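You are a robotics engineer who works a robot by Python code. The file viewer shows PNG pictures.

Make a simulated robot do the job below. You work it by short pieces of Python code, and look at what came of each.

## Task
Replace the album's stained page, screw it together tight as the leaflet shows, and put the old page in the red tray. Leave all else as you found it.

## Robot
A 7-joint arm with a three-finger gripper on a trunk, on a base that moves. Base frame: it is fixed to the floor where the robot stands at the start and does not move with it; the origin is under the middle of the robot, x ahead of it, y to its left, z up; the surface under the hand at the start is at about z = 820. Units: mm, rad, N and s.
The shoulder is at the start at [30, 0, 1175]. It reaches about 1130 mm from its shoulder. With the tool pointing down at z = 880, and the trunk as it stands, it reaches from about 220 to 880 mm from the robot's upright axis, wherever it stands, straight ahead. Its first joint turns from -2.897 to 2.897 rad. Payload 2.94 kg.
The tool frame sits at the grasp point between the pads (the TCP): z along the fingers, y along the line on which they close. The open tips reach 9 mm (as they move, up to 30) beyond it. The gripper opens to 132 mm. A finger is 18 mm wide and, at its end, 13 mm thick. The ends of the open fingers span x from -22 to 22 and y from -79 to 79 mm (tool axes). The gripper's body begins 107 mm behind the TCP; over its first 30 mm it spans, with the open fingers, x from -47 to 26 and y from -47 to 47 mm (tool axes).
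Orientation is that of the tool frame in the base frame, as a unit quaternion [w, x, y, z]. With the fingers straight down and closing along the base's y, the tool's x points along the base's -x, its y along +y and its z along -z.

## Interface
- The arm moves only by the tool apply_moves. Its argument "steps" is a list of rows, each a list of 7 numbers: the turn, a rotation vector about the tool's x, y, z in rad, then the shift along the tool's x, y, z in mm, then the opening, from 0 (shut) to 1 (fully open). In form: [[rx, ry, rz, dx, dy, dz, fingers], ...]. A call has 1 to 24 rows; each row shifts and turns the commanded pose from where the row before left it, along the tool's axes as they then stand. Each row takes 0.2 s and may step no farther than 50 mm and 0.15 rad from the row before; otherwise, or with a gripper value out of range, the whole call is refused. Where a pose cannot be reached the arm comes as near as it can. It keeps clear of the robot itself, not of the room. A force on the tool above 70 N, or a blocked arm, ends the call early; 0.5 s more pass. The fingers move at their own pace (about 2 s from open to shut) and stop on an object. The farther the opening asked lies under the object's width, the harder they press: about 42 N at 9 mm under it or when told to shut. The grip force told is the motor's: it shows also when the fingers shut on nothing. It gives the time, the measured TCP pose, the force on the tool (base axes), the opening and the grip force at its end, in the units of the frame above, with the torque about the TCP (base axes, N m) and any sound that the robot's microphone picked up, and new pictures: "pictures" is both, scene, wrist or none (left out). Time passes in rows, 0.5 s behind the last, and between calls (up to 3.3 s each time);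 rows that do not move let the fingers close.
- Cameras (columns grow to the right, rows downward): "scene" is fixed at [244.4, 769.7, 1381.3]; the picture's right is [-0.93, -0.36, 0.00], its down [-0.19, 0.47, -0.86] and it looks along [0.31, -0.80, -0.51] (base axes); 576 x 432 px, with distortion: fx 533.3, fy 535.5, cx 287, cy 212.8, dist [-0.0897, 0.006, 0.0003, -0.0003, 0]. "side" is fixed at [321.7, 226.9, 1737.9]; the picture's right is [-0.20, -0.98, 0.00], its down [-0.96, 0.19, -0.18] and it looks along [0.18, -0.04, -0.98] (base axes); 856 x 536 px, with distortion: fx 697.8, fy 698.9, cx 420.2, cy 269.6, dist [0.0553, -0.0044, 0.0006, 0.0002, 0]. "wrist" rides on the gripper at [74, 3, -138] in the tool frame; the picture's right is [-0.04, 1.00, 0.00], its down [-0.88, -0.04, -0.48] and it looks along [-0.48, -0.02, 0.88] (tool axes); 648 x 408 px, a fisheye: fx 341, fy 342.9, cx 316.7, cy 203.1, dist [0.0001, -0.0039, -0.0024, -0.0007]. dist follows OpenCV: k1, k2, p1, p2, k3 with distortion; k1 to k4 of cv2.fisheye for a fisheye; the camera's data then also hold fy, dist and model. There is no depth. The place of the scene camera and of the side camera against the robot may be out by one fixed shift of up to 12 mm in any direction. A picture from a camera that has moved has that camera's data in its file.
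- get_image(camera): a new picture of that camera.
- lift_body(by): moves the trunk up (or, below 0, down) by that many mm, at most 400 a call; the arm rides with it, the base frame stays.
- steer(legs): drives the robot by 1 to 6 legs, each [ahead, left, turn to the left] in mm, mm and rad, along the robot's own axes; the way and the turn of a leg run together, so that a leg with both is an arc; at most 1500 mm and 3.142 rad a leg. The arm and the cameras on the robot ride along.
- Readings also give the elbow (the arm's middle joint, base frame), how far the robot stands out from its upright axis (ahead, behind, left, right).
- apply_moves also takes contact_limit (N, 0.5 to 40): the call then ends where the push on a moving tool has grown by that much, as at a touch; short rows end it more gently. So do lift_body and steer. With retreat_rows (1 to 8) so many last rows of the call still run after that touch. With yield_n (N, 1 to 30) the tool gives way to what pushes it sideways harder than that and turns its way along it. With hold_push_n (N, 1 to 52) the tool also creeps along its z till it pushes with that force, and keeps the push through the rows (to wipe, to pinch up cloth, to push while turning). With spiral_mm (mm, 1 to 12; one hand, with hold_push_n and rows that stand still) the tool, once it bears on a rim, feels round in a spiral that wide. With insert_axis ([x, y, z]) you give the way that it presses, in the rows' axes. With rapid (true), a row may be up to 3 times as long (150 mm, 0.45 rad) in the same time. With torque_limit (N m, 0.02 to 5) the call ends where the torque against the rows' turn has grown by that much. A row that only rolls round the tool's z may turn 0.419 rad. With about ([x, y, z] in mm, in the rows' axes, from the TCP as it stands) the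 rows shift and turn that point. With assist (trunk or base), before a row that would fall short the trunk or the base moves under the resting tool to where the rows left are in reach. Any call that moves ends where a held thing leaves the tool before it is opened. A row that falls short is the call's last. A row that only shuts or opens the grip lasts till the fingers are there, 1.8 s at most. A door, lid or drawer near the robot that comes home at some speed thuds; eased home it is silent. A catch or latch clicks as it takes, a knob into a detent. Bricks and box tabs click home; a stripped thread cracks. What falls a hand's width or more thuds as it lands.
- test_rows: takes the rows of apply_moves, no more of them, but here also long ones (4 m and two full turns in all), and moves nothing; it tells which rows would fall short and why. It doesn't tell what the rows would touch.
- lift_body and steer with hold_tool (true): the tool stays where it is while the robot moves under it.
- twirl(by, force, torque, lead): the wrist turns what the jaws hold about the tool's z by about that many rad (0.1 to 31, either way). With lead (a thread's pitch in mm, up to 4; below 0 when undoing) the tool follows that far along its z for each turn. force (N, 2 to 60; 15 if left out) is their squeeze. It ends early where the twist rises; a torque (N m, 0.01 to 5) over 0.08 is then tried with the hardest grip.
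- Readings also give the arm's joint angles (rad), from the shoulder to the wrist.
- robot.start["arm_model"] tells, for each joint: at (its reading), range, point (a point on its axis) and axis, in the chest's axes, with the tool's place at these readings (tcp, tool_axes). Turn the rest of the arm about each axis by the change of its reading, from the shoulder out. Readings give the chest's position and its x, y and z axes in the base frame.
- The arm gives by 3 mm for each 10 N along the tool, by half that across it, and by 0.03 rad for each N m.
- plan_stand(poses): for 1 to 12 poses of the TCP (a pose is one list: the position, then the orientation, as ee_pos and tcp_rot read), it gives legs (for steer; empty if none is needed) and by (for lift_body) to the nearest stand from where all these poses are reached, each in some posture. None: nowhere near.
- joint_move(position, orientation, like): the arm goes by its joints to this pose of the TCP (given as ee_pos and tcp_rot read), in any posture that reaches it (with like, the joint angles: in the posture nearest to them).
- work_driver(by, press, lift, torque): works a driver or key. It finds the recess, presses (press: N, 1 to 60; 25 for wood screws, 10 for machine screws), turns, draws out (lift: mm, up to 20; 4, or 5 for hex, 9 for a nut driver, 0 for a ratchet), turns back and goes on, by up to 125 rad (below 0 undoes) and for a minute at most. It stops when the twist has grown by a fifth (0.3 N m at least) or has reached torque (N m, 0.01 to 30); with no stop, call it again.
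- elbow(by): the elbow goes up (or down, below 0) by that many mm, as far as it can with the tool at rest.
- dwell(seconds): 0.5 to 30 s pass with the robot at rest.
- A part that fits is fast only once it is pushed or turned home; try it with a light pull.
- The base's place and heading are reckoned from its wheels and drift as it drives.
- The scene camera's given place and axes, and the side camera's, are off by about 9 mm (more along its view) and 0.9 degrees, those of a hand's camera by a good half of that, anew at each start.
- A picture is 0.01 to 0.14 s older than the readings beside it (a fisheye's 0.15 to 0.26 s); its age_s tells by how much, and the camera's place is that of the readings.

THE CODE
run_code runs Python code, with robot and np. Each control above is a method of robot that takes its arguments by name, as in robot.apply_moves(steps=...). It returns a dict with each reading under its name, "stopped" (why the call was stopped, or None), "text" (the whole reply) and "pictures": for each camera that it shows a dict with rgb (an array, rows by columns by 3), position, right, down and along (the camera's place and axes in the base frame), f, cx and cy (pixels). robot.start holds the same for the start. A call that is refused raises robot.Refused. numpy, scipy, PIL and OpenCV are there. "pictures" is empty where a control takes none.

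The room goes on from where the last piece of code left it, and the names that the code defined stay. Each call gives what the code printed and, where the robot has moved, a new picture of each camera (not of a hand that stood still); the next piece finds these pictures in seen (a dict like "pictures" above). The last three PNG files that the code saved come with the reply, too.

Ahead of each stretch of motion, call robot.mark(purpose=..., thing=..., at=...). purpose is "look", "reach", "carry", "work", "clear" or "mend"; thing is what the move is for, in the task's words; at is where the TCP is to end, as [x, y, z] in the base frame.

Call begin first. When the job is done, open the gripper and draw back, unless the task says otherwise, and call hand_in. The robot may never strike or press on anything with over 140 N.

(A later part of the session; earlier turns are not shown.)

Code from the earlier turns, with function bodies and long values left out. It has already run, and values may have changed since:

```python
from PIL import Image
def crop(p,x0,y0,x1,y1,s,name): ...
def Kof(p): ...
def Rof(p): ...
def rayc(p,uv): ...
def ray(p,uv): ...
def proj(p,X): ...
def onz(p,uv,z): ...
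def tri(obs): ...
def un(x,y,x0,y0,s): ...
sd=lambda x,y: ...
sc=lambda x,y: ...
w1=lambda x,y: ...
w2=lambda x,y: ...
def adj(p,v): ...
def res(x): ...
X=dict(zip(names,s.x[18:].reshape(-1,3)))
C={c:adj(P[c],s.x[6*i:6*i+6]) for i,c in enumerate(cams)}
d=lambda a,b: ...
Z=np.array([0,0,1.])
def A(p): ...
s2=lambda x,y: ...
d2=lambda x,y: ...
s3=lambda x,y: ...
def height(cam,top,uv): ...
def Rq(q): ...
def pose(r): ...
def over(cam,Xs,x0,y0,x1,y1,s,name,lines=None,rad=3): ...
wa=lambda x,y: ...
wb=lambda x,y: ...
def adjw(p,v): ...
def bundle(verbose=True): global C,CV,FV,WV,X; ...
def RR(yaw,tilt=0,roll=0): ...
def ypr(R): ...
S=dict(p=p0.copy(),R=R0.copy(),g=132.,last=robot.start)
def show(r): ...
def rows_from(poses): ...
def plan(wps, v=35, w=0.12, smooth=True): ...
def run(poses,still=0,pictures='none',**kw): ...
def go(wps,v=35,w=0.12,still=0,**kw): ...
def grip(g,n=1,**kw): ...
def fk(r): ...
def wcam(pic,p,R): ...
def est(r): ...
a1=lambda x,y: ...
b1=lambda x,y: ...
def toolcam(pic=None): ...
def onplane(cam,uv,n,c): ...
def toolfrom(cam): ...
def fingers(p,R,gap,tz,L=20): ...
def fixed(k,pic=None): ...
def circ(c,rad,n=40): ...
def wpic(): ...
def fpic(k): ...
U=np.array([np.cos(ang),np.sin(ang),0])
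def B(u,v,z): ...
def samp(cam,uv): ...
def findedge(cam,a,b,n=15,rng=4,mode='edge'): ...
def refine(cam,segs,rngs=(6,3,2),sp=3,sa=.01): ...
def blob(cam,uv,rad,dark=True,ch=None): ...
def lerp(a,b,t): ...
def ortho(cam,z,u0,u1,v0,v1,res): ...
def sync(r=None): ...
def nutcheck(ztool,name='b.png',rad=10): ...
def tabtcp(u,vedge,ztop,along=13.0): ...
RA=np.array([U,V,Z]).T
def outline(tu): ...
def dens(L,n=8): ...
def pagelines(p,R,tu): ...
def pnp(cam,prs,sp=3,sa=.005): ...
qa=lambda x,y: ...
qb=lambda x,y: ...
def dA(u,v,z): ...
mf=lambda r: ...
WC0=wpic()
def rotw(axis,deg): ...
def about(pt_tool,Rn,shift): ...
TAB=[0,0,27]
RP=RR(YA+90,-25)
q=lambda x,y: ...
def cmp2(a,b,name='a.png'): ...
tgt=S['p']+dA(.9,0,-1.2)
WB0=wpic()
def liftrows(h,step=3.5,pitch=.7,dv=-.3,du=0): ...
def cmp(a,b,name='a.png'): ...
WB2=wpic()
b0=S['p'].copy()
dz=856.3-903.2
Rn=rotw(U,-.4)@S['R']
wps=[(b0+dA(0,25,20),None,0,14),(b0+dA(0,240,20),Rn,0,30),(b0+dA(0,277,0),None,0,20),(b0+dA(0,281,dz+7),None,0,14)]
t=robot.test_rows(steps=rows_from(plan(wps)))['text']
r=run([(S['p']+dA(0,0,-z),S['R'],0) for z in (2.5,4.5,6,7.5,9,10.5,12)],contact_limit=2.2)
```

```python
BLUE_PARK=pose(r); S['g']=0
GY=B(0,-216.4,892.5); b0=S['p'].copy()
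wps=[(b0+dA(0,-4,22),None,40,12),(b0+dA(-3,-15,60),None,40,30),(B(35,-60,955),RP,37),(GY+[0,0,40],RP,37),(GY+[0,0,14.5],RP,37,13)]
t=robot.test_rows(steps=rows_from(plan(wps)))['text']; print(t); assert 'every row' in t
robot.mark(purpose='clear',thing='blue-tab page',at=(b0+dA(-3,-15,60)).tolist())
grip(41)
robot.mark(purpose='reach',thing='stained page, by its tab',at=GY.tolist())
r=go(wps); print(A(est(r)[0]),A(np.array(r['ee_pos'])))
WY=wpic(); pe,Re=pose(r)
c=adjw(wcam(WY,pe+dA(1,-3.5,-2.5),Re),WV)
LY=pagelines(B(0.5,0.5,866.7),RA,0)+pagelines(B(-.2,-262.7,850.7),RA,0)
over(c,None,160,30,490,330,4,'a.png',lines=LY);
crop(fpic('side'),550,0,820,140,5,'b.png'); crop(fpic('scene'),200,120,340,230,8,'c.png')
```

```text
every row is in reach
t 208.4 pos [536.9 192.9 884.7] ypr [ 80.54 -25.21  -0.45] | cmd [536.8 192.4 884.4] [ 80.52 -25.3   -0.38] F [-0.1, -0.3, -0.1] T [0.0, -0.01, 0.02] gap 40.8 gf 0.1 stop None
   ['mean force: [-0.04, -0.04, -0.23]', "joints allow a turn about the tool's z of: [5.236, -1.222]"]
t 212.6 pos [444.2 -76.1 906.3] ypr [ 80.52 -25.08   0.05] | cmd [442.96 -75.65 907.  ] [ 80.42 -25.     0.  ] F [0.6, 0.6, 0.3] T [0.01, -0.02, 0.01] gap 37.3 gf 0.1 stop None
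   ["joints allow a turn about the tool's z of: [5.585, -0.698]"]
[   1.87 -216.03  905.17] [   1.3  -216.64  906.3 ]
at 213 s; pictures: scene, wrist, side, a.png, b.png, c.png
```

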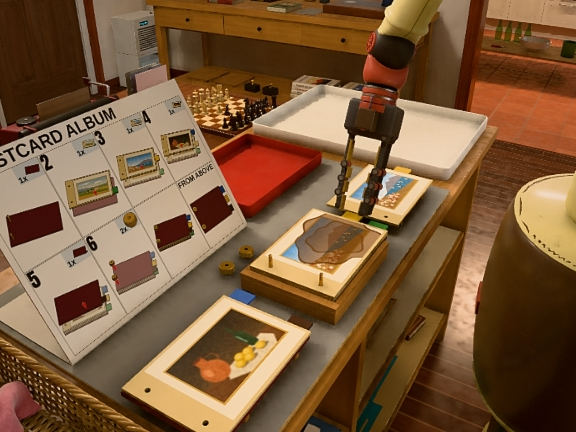

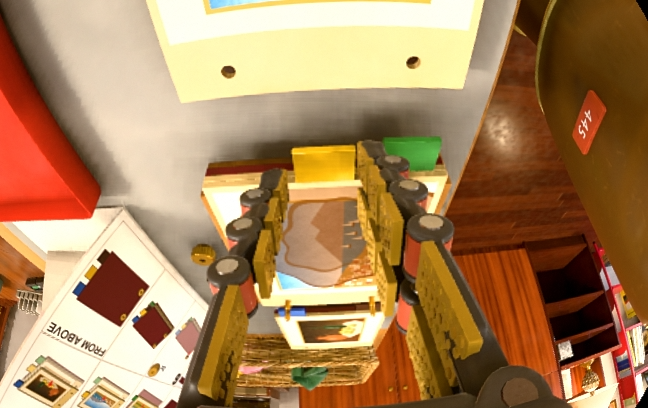

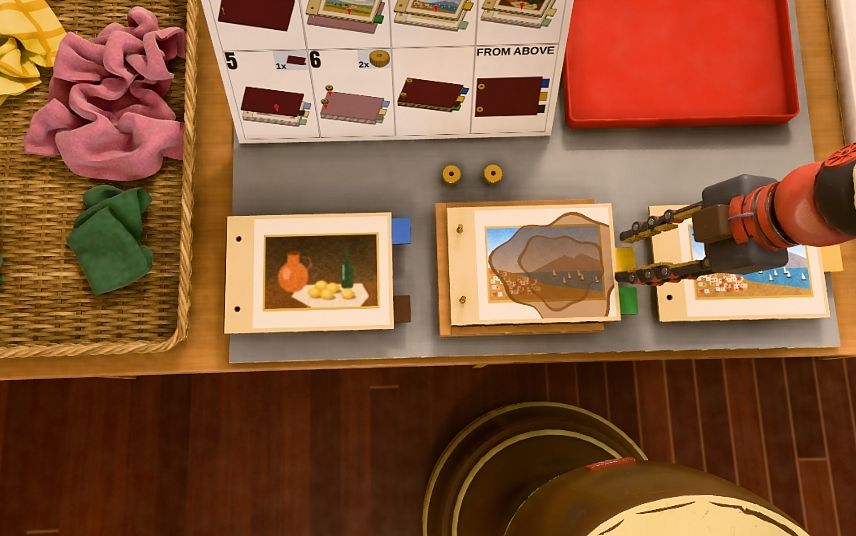

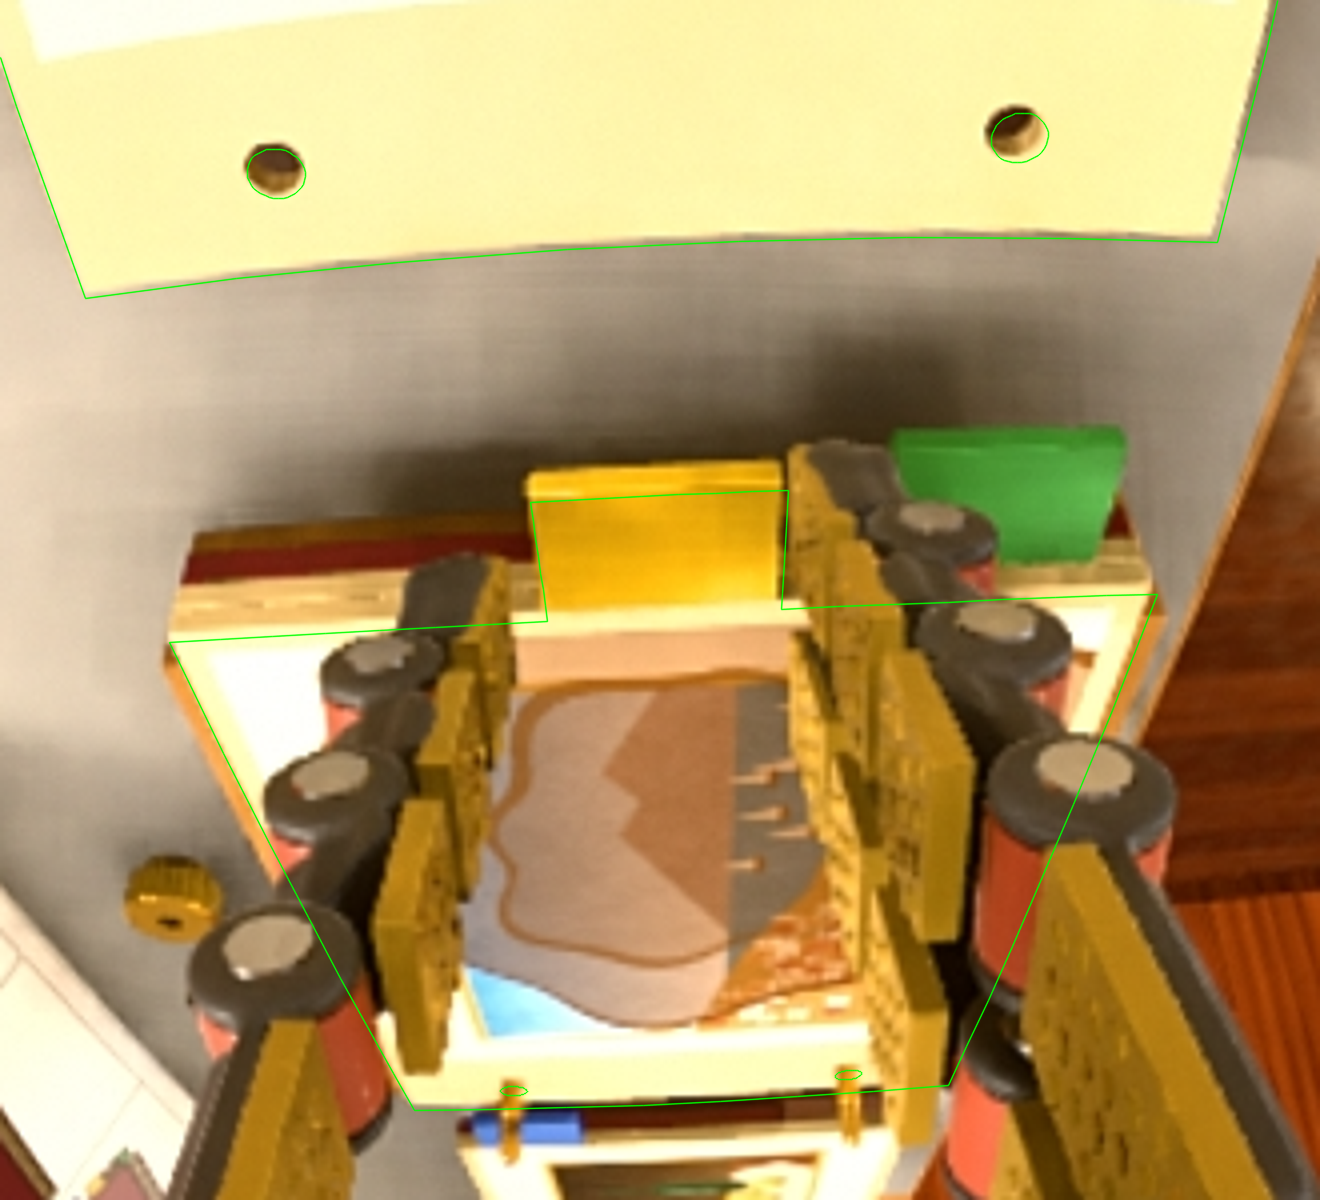

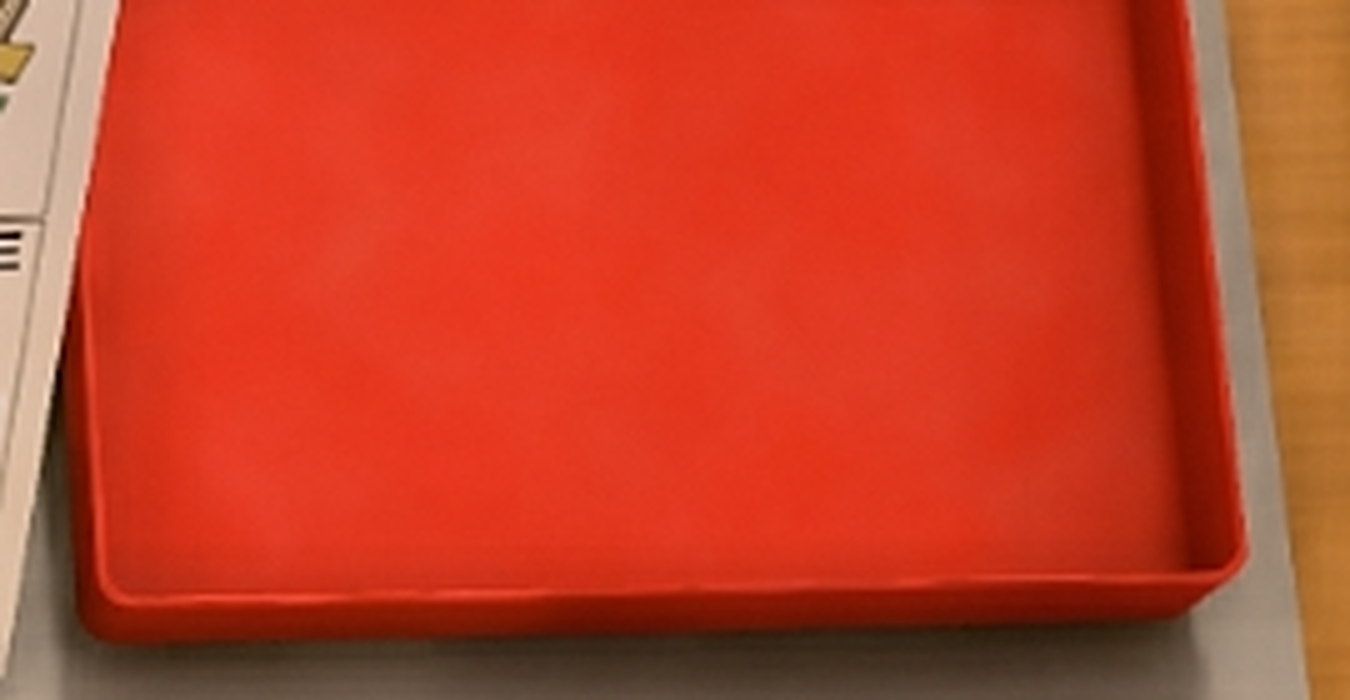

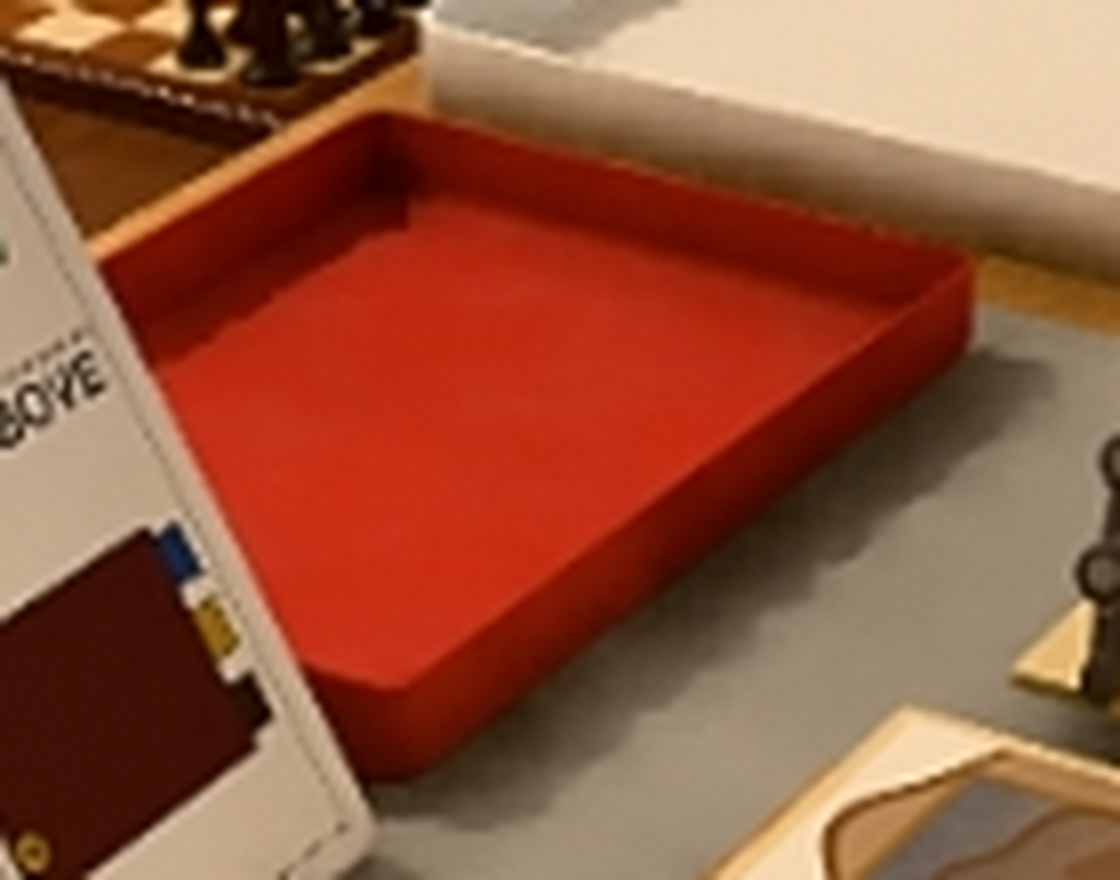

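```python
q=lambda x,y:un(x,y,160,30,4)
cY=pnp(c,[(X['hF'],q(273,168)),(X['hN'],q(1015,130)),(B(-75.2,-247.5,850.7),q(1214,238)),(B(74.8,-248,850.7),q(86,294)),(B(-74.5,-194.7,866.7),q(1151,588)),(B(75.5,-194.7,866.7),q(170,637)),(B(45.3,.7,866.7),q(512,1086)),(B(-44.7,.7,866.7),q(848,1071))])
aY,bY=toolfrom(cY); print(A(aY),ypr(bY))
tb=A(onz(cY,[q(527,496),q(546,612),q(776,599),q(784,482)],866.7)); print(tb)
du=tb[:,0].mean()-A(aY+bY[:,2]*28)[0]; dv=tb[1:3,1].mean()-26.0-A(aY)[1]; dz=866.7+24.4-1.2-aY[2]; print(du,dv,dz)
tq=lambda x,y:un(x,y,550,0,5); ts=lambda x,y:un(x,y,200,120,8)
print('tray',A(tri([(C['side'],tq(110,597)),(C['scene'],ts(400,688))])[0]),A(tri([(C['side'],tq(1240,570)),(C['scene'],ts(972,258))])[0]))
print(A(onz(C['side'],[tq(90,400),tq(600,593),tq(1222,300)],856)),A(onz(C['scene'],[ts(380,108),ts(105,262)],856)),A(onz(C['side'],[tq(600,631)],826)))
assert abs(du)<3.5 and abs(dv)<3.5 and -17<dz<-11
b0=S['p'].copy(); Rn=S['R']; e0=np.array(r['ee_pos'])
r=run([(b0+dA(du*.8,dv,z),Rn,37) for z in (-1,-4,-8,dz+3,dz+1.2,dz)],still=2,contact_limit=3)
print(A(np.array(r['ee_pos']))-A(e0))
WY1=wpic(); cmp2(WB0,WY1)
```

```text
pnp [-0.29 -0.03  0.9   0.05  0.03 -0.05] res [ 0.3  0.1  0.   1.  -0.5  0.1 -0.4 -0.5  0.7 -0.3 -0.4 -0.1  0.5  0.2 -0.  -0.1]
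[   2.06 -220.13  904.81] [ 80.47 -25.13   0.01]
[[  17.68 -219.16  866.7 ]
 [  17.38 -195.18  866.7 ]
 [ -16.09 -195.49  866.7 ]
 [ -16.29 -219.35  866.7 ]]
-1.3880428753025074 -1.2034734788619232 -14.91272960789081
tray [ 194.28 -154.79  856.  ] [ 191.96 -448.7   855.72]
[[ 250.69 -152.73  856.  ]
 [ 191.71 -283.    856.  ]
 [ 267.44 -452.67  856.  ]] [[ 405.44 -452.47  856.  ]
 [ 407.99 -314.87  856.  ]] [ 193.13 -293.78  826.  ]
t 214.3 pos [442.3 -76.4 893. ] ypr [ 80.52 -25.08   0.05] | cmd [441.66 -76.65 892.09] [ 80.42 -25.     0.  ] F [1.1, -0.6, -0.3] T [0.0, 0.0, 0.0] gap 37.3 gf 0.1 stop None
   ['mean force: [0.28, -0.31, -0.14]', "joints allow a turn about the tool's z of: [5.585, -0.698]"]
[ -1.82  -0.61 -13.3 ]
at 214 s; pictures: scene, wrist, side, a.png
```

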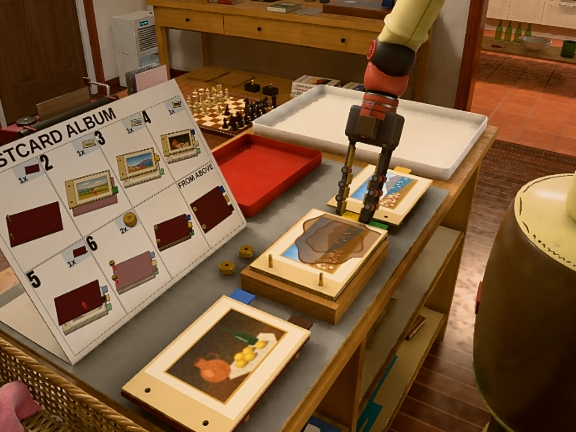

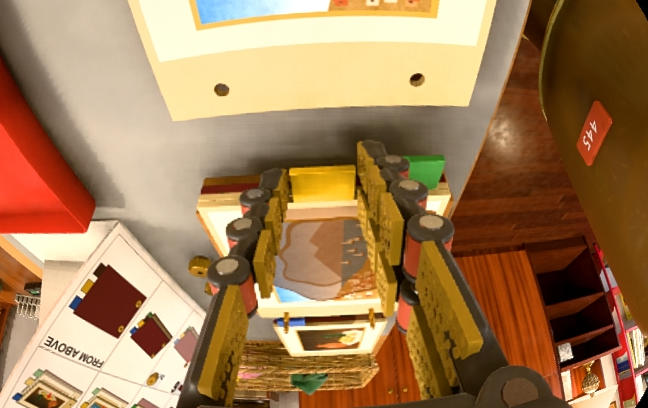

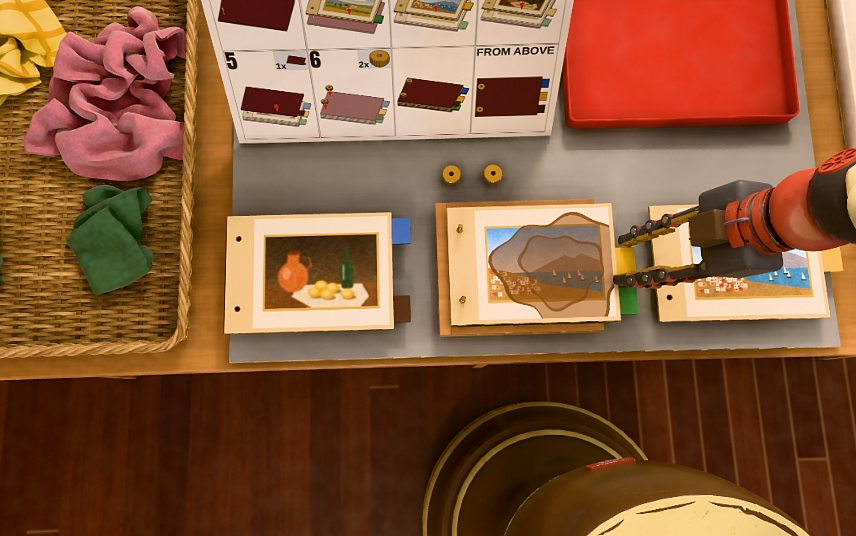

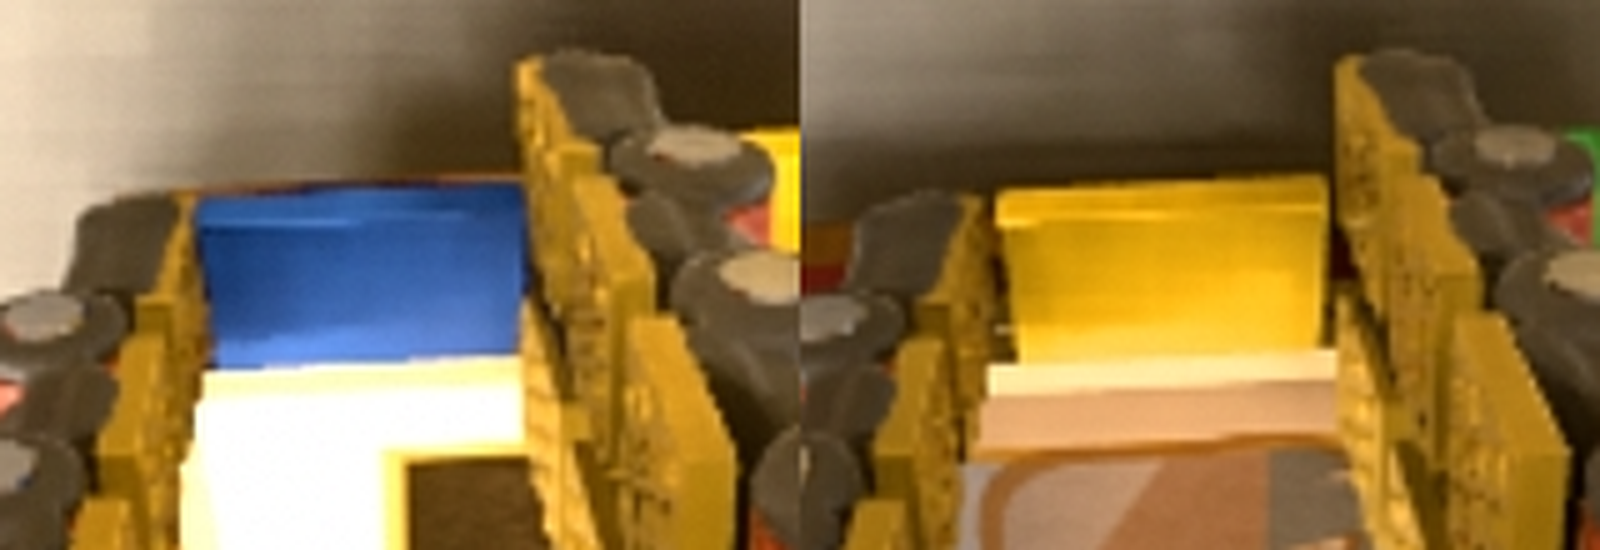

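```python
r=run([(S['p']+dA(0,0,-.7),S['R'],0)],still=3)
WY0=wpic(); rY0=r; cmp2(WB0,WY0,'b.png')
F=mf(r)
if 32<r['finger_gap']<35 and np.hypot(F[0],F[1])<1.8:
    robot.mark(purpose='carry',thing='stained page',at=(S['p']+[0,0,37]).tolist())
    r=run(liftrows(37,step=4,pitch=.6),still=2,contact_limit=4)
    WY2=wpic(); cmp(WY0,WY2)
    over(fpic('scene'),None,230,170,420,330,6,'c.png',lines=pagelines(B(0.2,0.6,866.7+36),RA,0));
```

```text
t 215.9 pos [441.2 -76.8 891.8] ypr [ 80.54 -25.15  -0.03] | cmd [441.66 -76.65 891.39] [ 80.42 -25.     0.  ] F [0.7, 0.4, -0.3] T [0.02, -0.01, 0.0] gap 33.8 gf 42.2 stop None
   ['mean force: [-0.23, -0.27, -0.06]', "joints allow a turn about the tool's z of: [5.585, -0.698]"]
t 218.5 pos [441.  -76.7 928.5] ypr [ 80.47 -25.4   -0.15] | cmd [441.57 -77.2  928.27] [ 80.42 -25.6   -0.  ] F [-0.4, 0.2, -0.8] T [-0.12, -0.01, 0.01] gap 33.8 gf 41.8 stop None
   ['mean force: [0.3, 0.03, -0.92]', "joints allow a turn about the tool's z of: [5.411, -0.698]"]
at 219 s; pictures: scene, wrist, side, b.png, a.png, c.png
```

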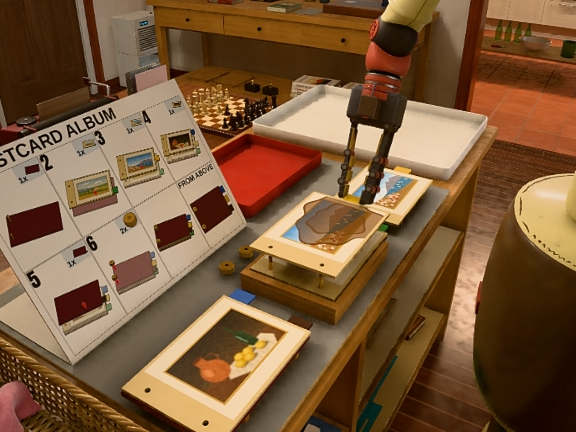

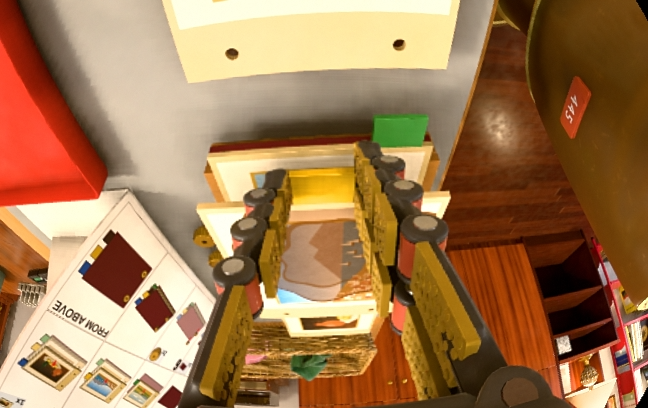

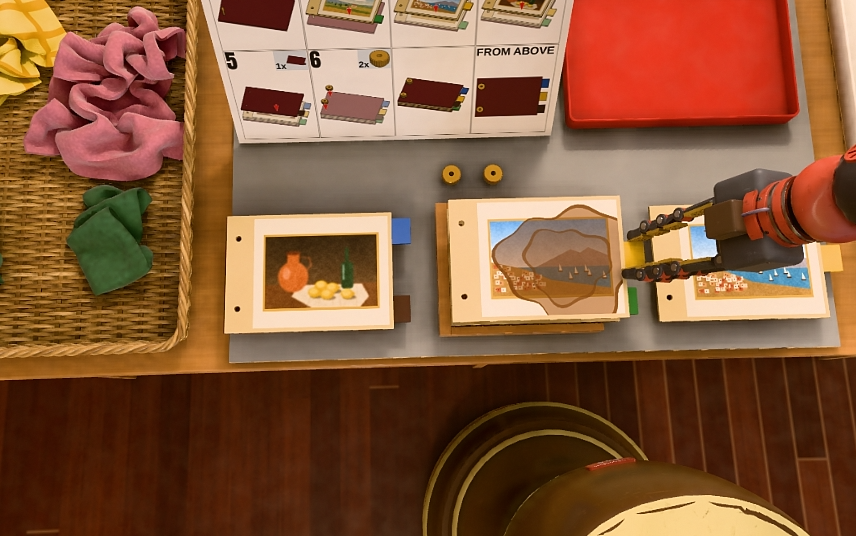

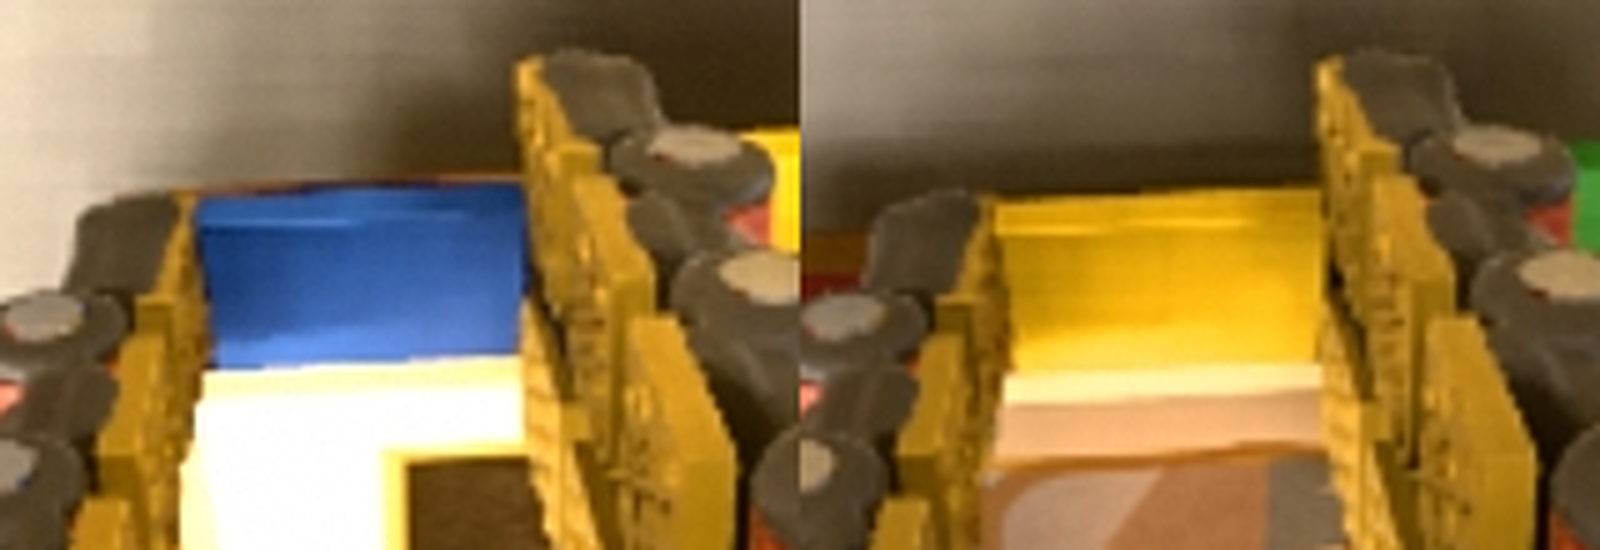

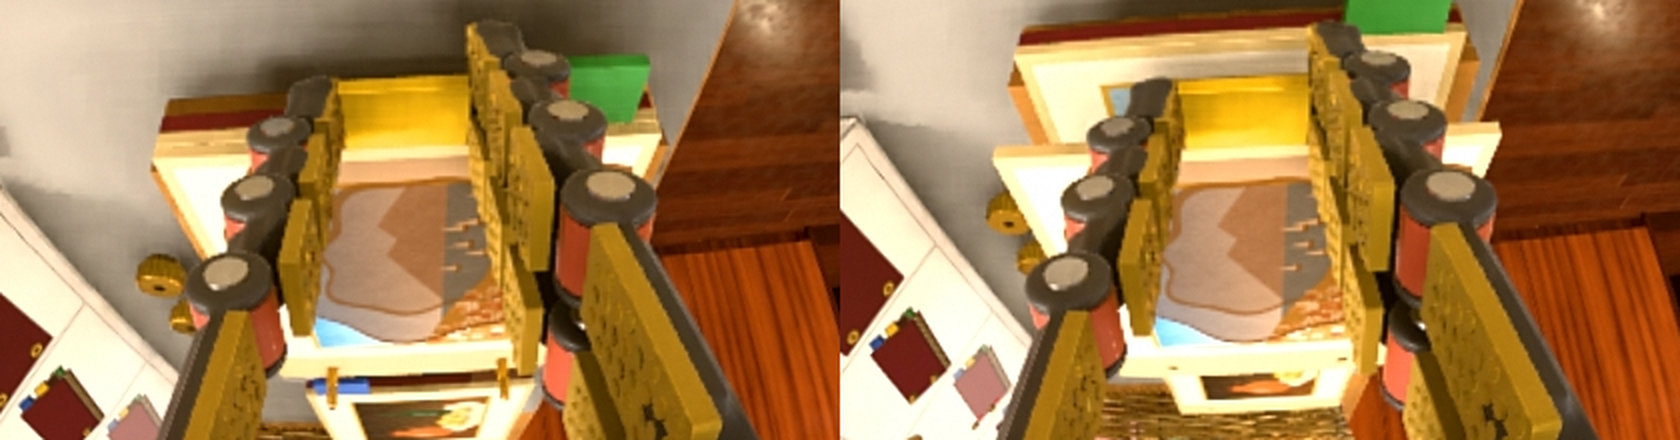

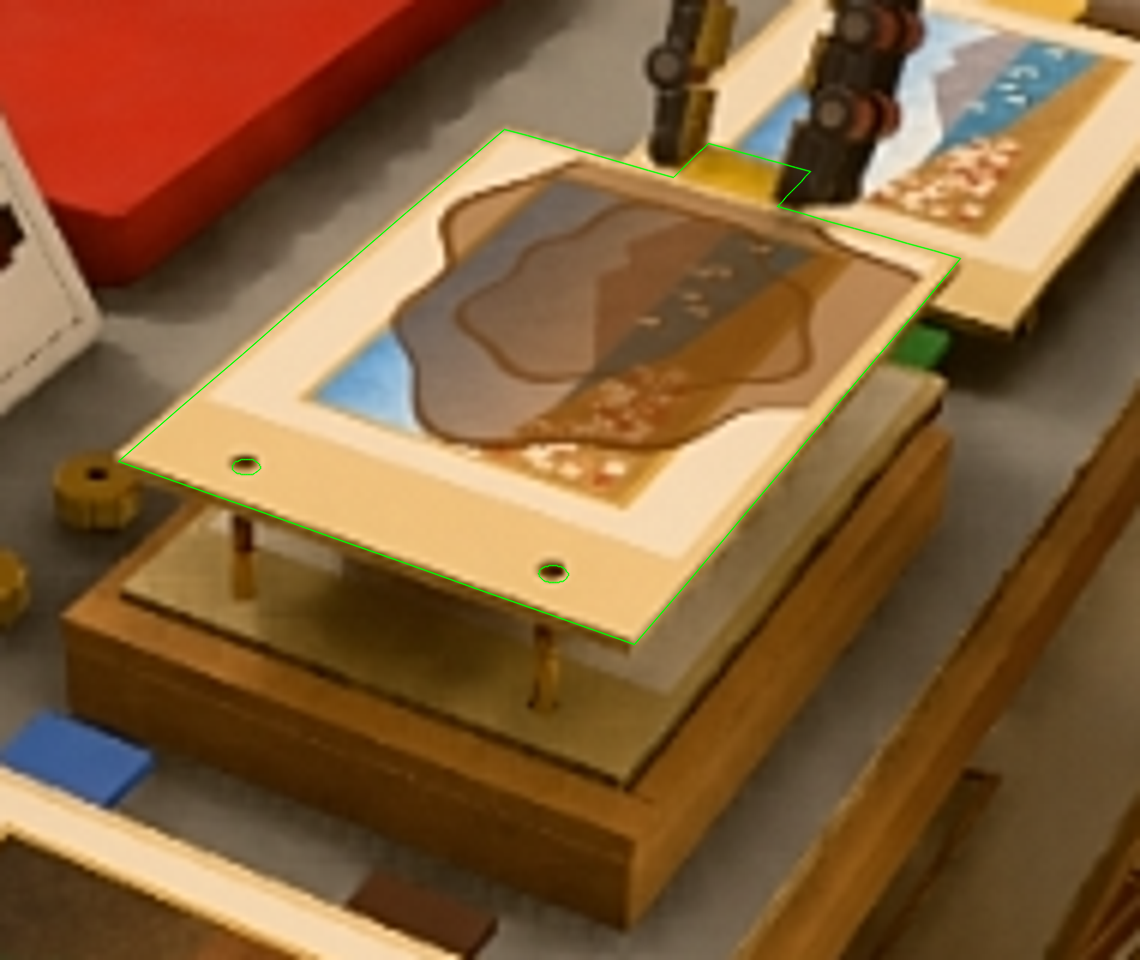

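```python
REF_Y=dict(side=fpic('side'),scene=fpic('scene'),wrist=WY2,r=r,cmd=(S['p'].copy(),S['R'].copy()))
b0=S['p'].copy(); Rn=rotw(U,-2.5)@S['R']; b1_=about(TAB,Rn,0*Z)
wps=[(b0+dA(25,-85,6),None,0,25),(b0+dA(95,-172,6),None,0,30),(b0+dA(180,-187,4),None,0,30),(b0+dA(285,-187,-4),None,0,30),(b1_+dA(295,-187,-22),Rn,0,18),(b1_+dA(295,-187,-51),Rn,0,14)]
t=robot.test_rows(steps=rows_from(plan(wps)))['text']; print(t,len(plan(wps))); assert 'every row' in t
robot.mark(purpose='carry',thing='stained page, to the red tray',at=(b1_+dA(295,-187,-60)).tolist())
r=go(wps)
if not r['stopped']:
    r=run([(S['p']+dA(0,0,-z),S['R'],0) for z in (3,5.5,7.5,9,10.5,12,13.5,15)],contact_limit=2.5)
cmp(WY2,wpic())
over(fpic('scene'),None,180,100,420,330,5,'c.png',lines=pagelines(B(295,-187,835),RA,0));
```

```text
every row is in reach 19
t 222.8 pos [ 700.7 -309.7  877.5] ypr [ 80.46 -23.17   0.11] | cmd [ 701.52 -309.63  877.75] [ 80.42 -23.1    0.  ] F [0.2, -0.4, -0.6] T [-0.12, 0.03, 0.01] gap 33.8 gf 41.8 stop None
   ["joints allow a turn about the tool's z of: [5.061, -0.873]"]
t 224.5 pos [ 702.  -309.8  870.2] ypr [ 80.42 -23.4   -0.16] | cmd [ 702.  -309.8  870.2] [ 80.42 -23.4   -0.16] F [0.3, 0.5, 0.6] T [-0.09, 0.08, -0.02] gap 33.8 gf 41.7 stop stopped in row 6: the force on the tool changed by as much as was asked; the commanded pose now lies on the row's line, as far along as the tool got
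   ["joints allow a turn about the tool's z of: [5.061, -0.873]", "stopped in row 6: the force on the tool changed by as much as was asked; the commanded pose now lies on the row's line, as far along as the tool got"]
at 225 s; pictures: scene, wrist, side, a.png, c.png
```

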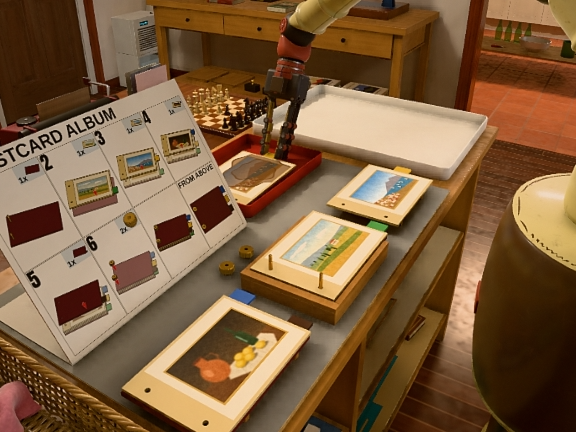

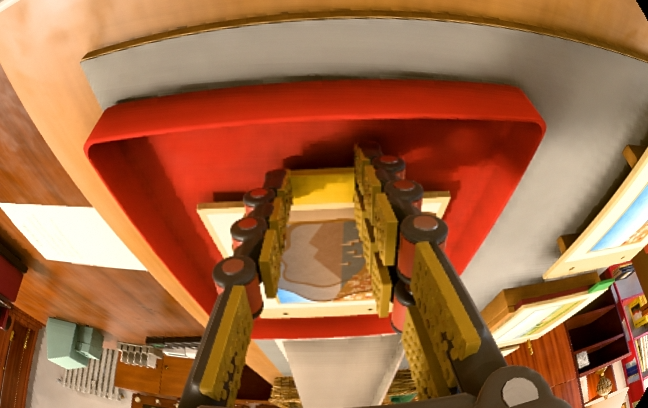

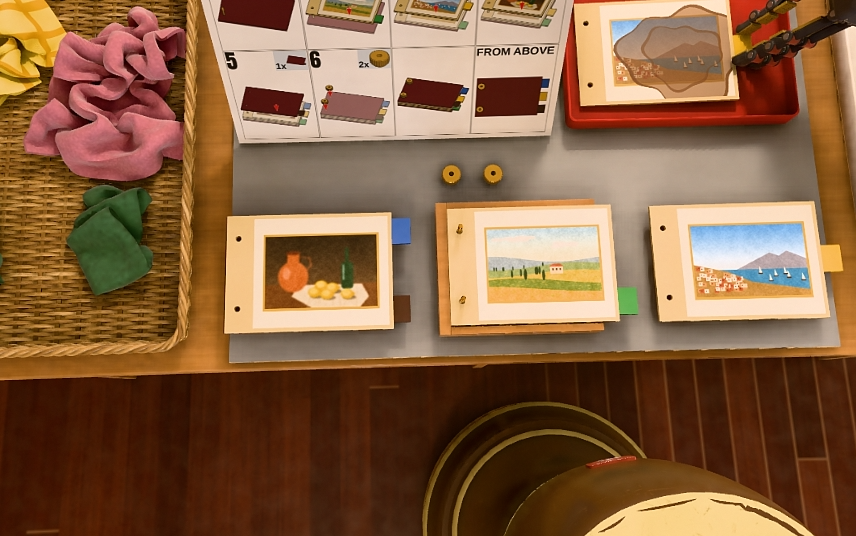

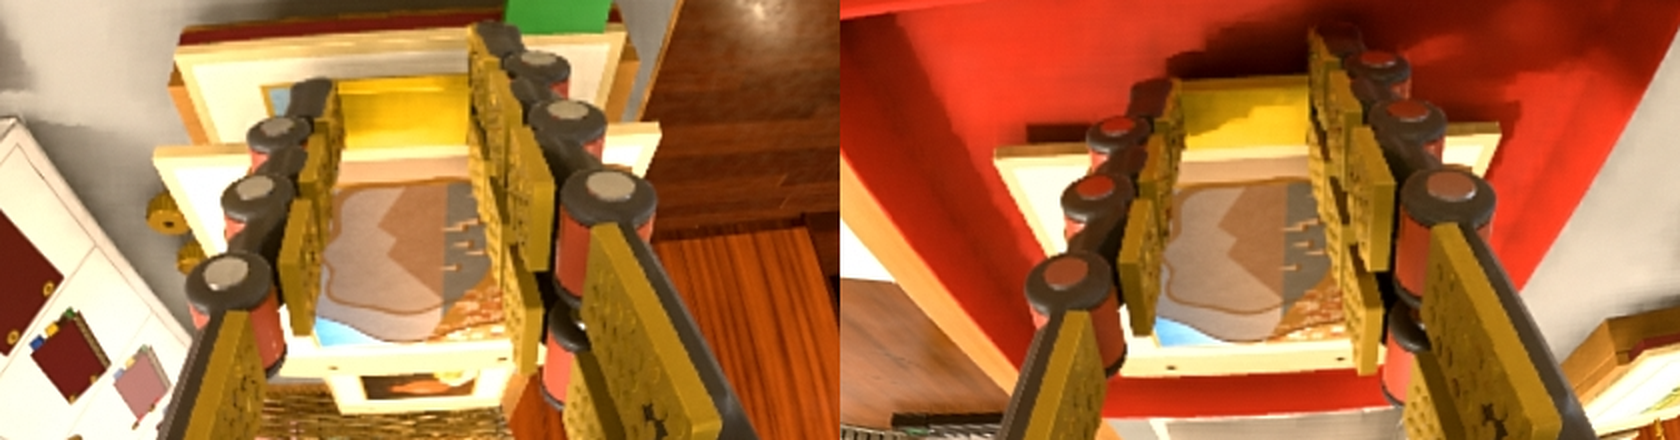

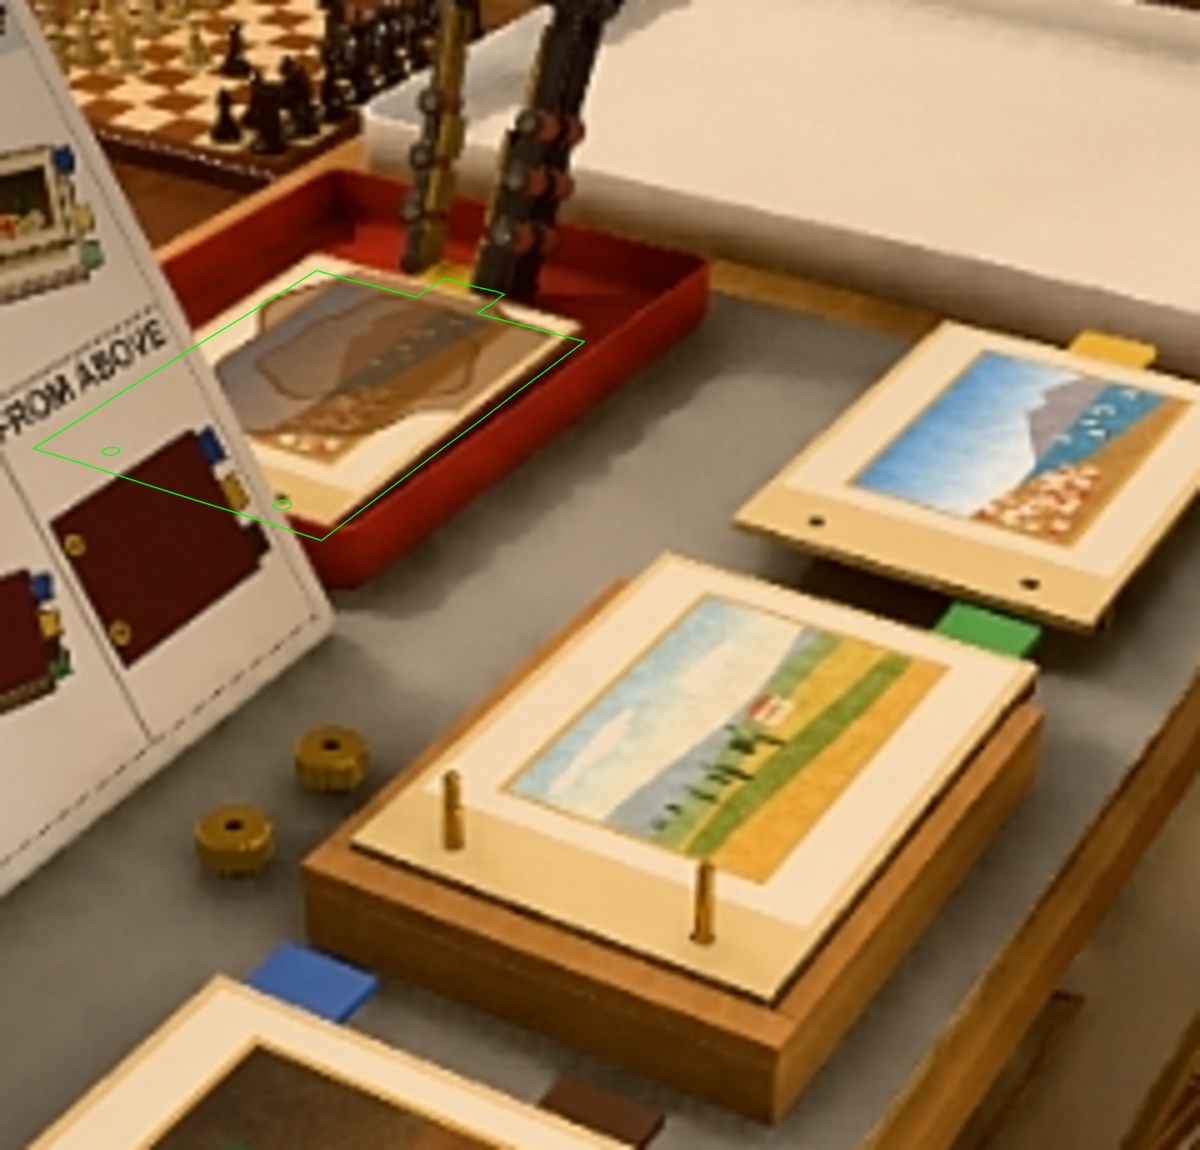

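```python
wt=lambda x,y:un(x,y,190,80,4)
print('white tray foot',A(onz(C['scene'],[wt(1025,399),wt(530,286)],824)))
ft=onz(C['scene'],wt(1025,399),824); print(height(C['scene'],ft,wt(1028,356)))
print(A(onz(C['side'],[[826,5],[850,150]],824)))
GN=np.array(rY0['ee_pos'])+dA(-.8,-262.7,-16.3); print(GN,A(GN))
S['g']=0; b0=S['p'].copy()
wps=[(b0+dA(0,-3,22),None,44,14),(b0+dA(-20,-8,55),None,44,30),(GN+dA(60,8,55),RP,40),(GN+[0,0,36],RP,40,25),(GN+[0,0,14.5],RP,40,13)]
t=robot.test_rows(steps=rows_from(plan(wps+[(GN,RP,40)])))['text']; print(t)
```

```text
white tray foot [[ -88.21 -527.19  824.  ]
 [ 223.51 -516.28  824.  ]]
(np.float64(850.6), array([1. , 0.2]))
[[ 362.25 -523.69  824.  ]
 [ 150.76 -529.1   824.  ]]
[ 396.69 -335.7   875.5 ] [  -2.34 -480.53  875.5 ]
every row is in reach
at 225 s; pictures: scene, wrist, side
```

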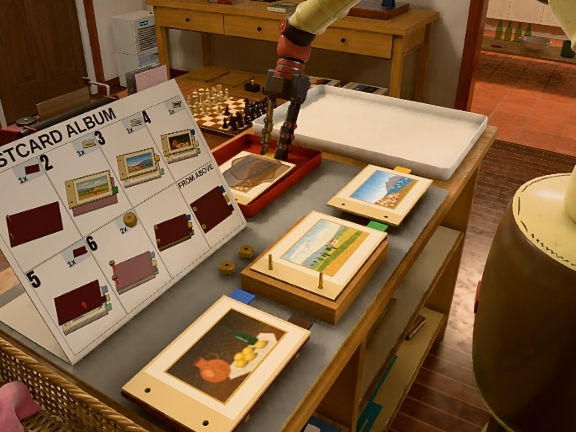

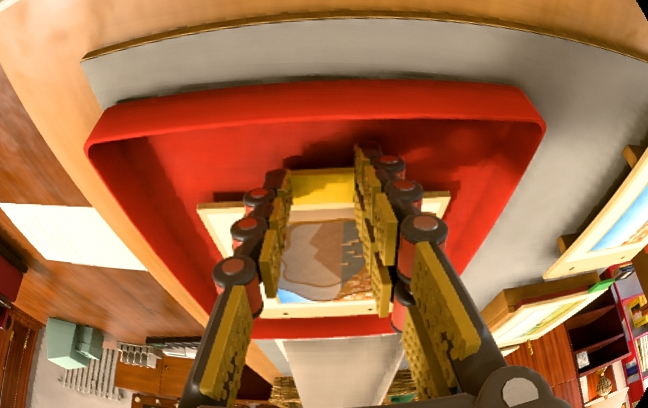

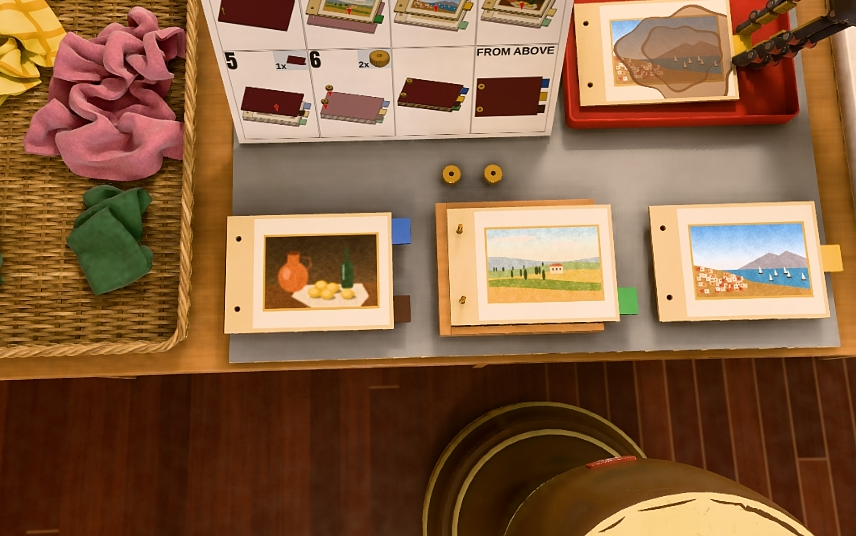

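```python
robot.mark(purpose='clear',thing='stained page',at=(b0+dA(-20,-8,55)).tolist())
grip(44)
robot.mark(purpose='reach',thing='new page, by its tab',at=GN.tolist())
r=go(wps); print(A(est(r)[0]),A(np.array(r['ee_pos'])),r['joint angles'])
WN=wpic(); pe,Re=pose(r)
c=adjw(wcam(WN,pe+dA(1,-3.5,-2),Re),WV)
LN=pagelines(B(-.2,-262.7,850.7),RA,0)
over(c,None,160,100,490,360,4,'a.png',lines=LN);
```

```text
t 225.9 pos [ 702.2 -309.3  870.3] ypr [ 80.42 -23.03   0.28] | cmd [ 702.  -309.8  870.2] [ 80.42 -23.4   -0.16] F [-0.5, 0.2, 0.4] T [-0.03, 0.0, 0.04] gap 43.9 gf 0.0 stop None
   ['mean force: [0.07, 0.05, 0.41]', "joints allow a turn about the tool's z of: [5.061, -0.873]"]
t 229.6 pos [ 395.  -335.2  888.1] ypr [ 80.3  -24.66  -0.05] | cmd [ 396.69 -335.7   890.  ] [ 80.42 -25.     0.  ] F [0.7, 0.1, 0.0] T [0.02, 0.01, -0.04] gap 40.1 gf 0.1 stop None
   ["joints allow a turn about the tool's z of: [5.585, -0.349]"]
[  -4.33 -481.55  886.62] [  -4.1  -480.31  888.1 ] [0.913, 0.309, 0.822, 1.395, 0.389, 0.951, -2.597]
at 230 s; pictures: scene, wrist, side, a.png
```

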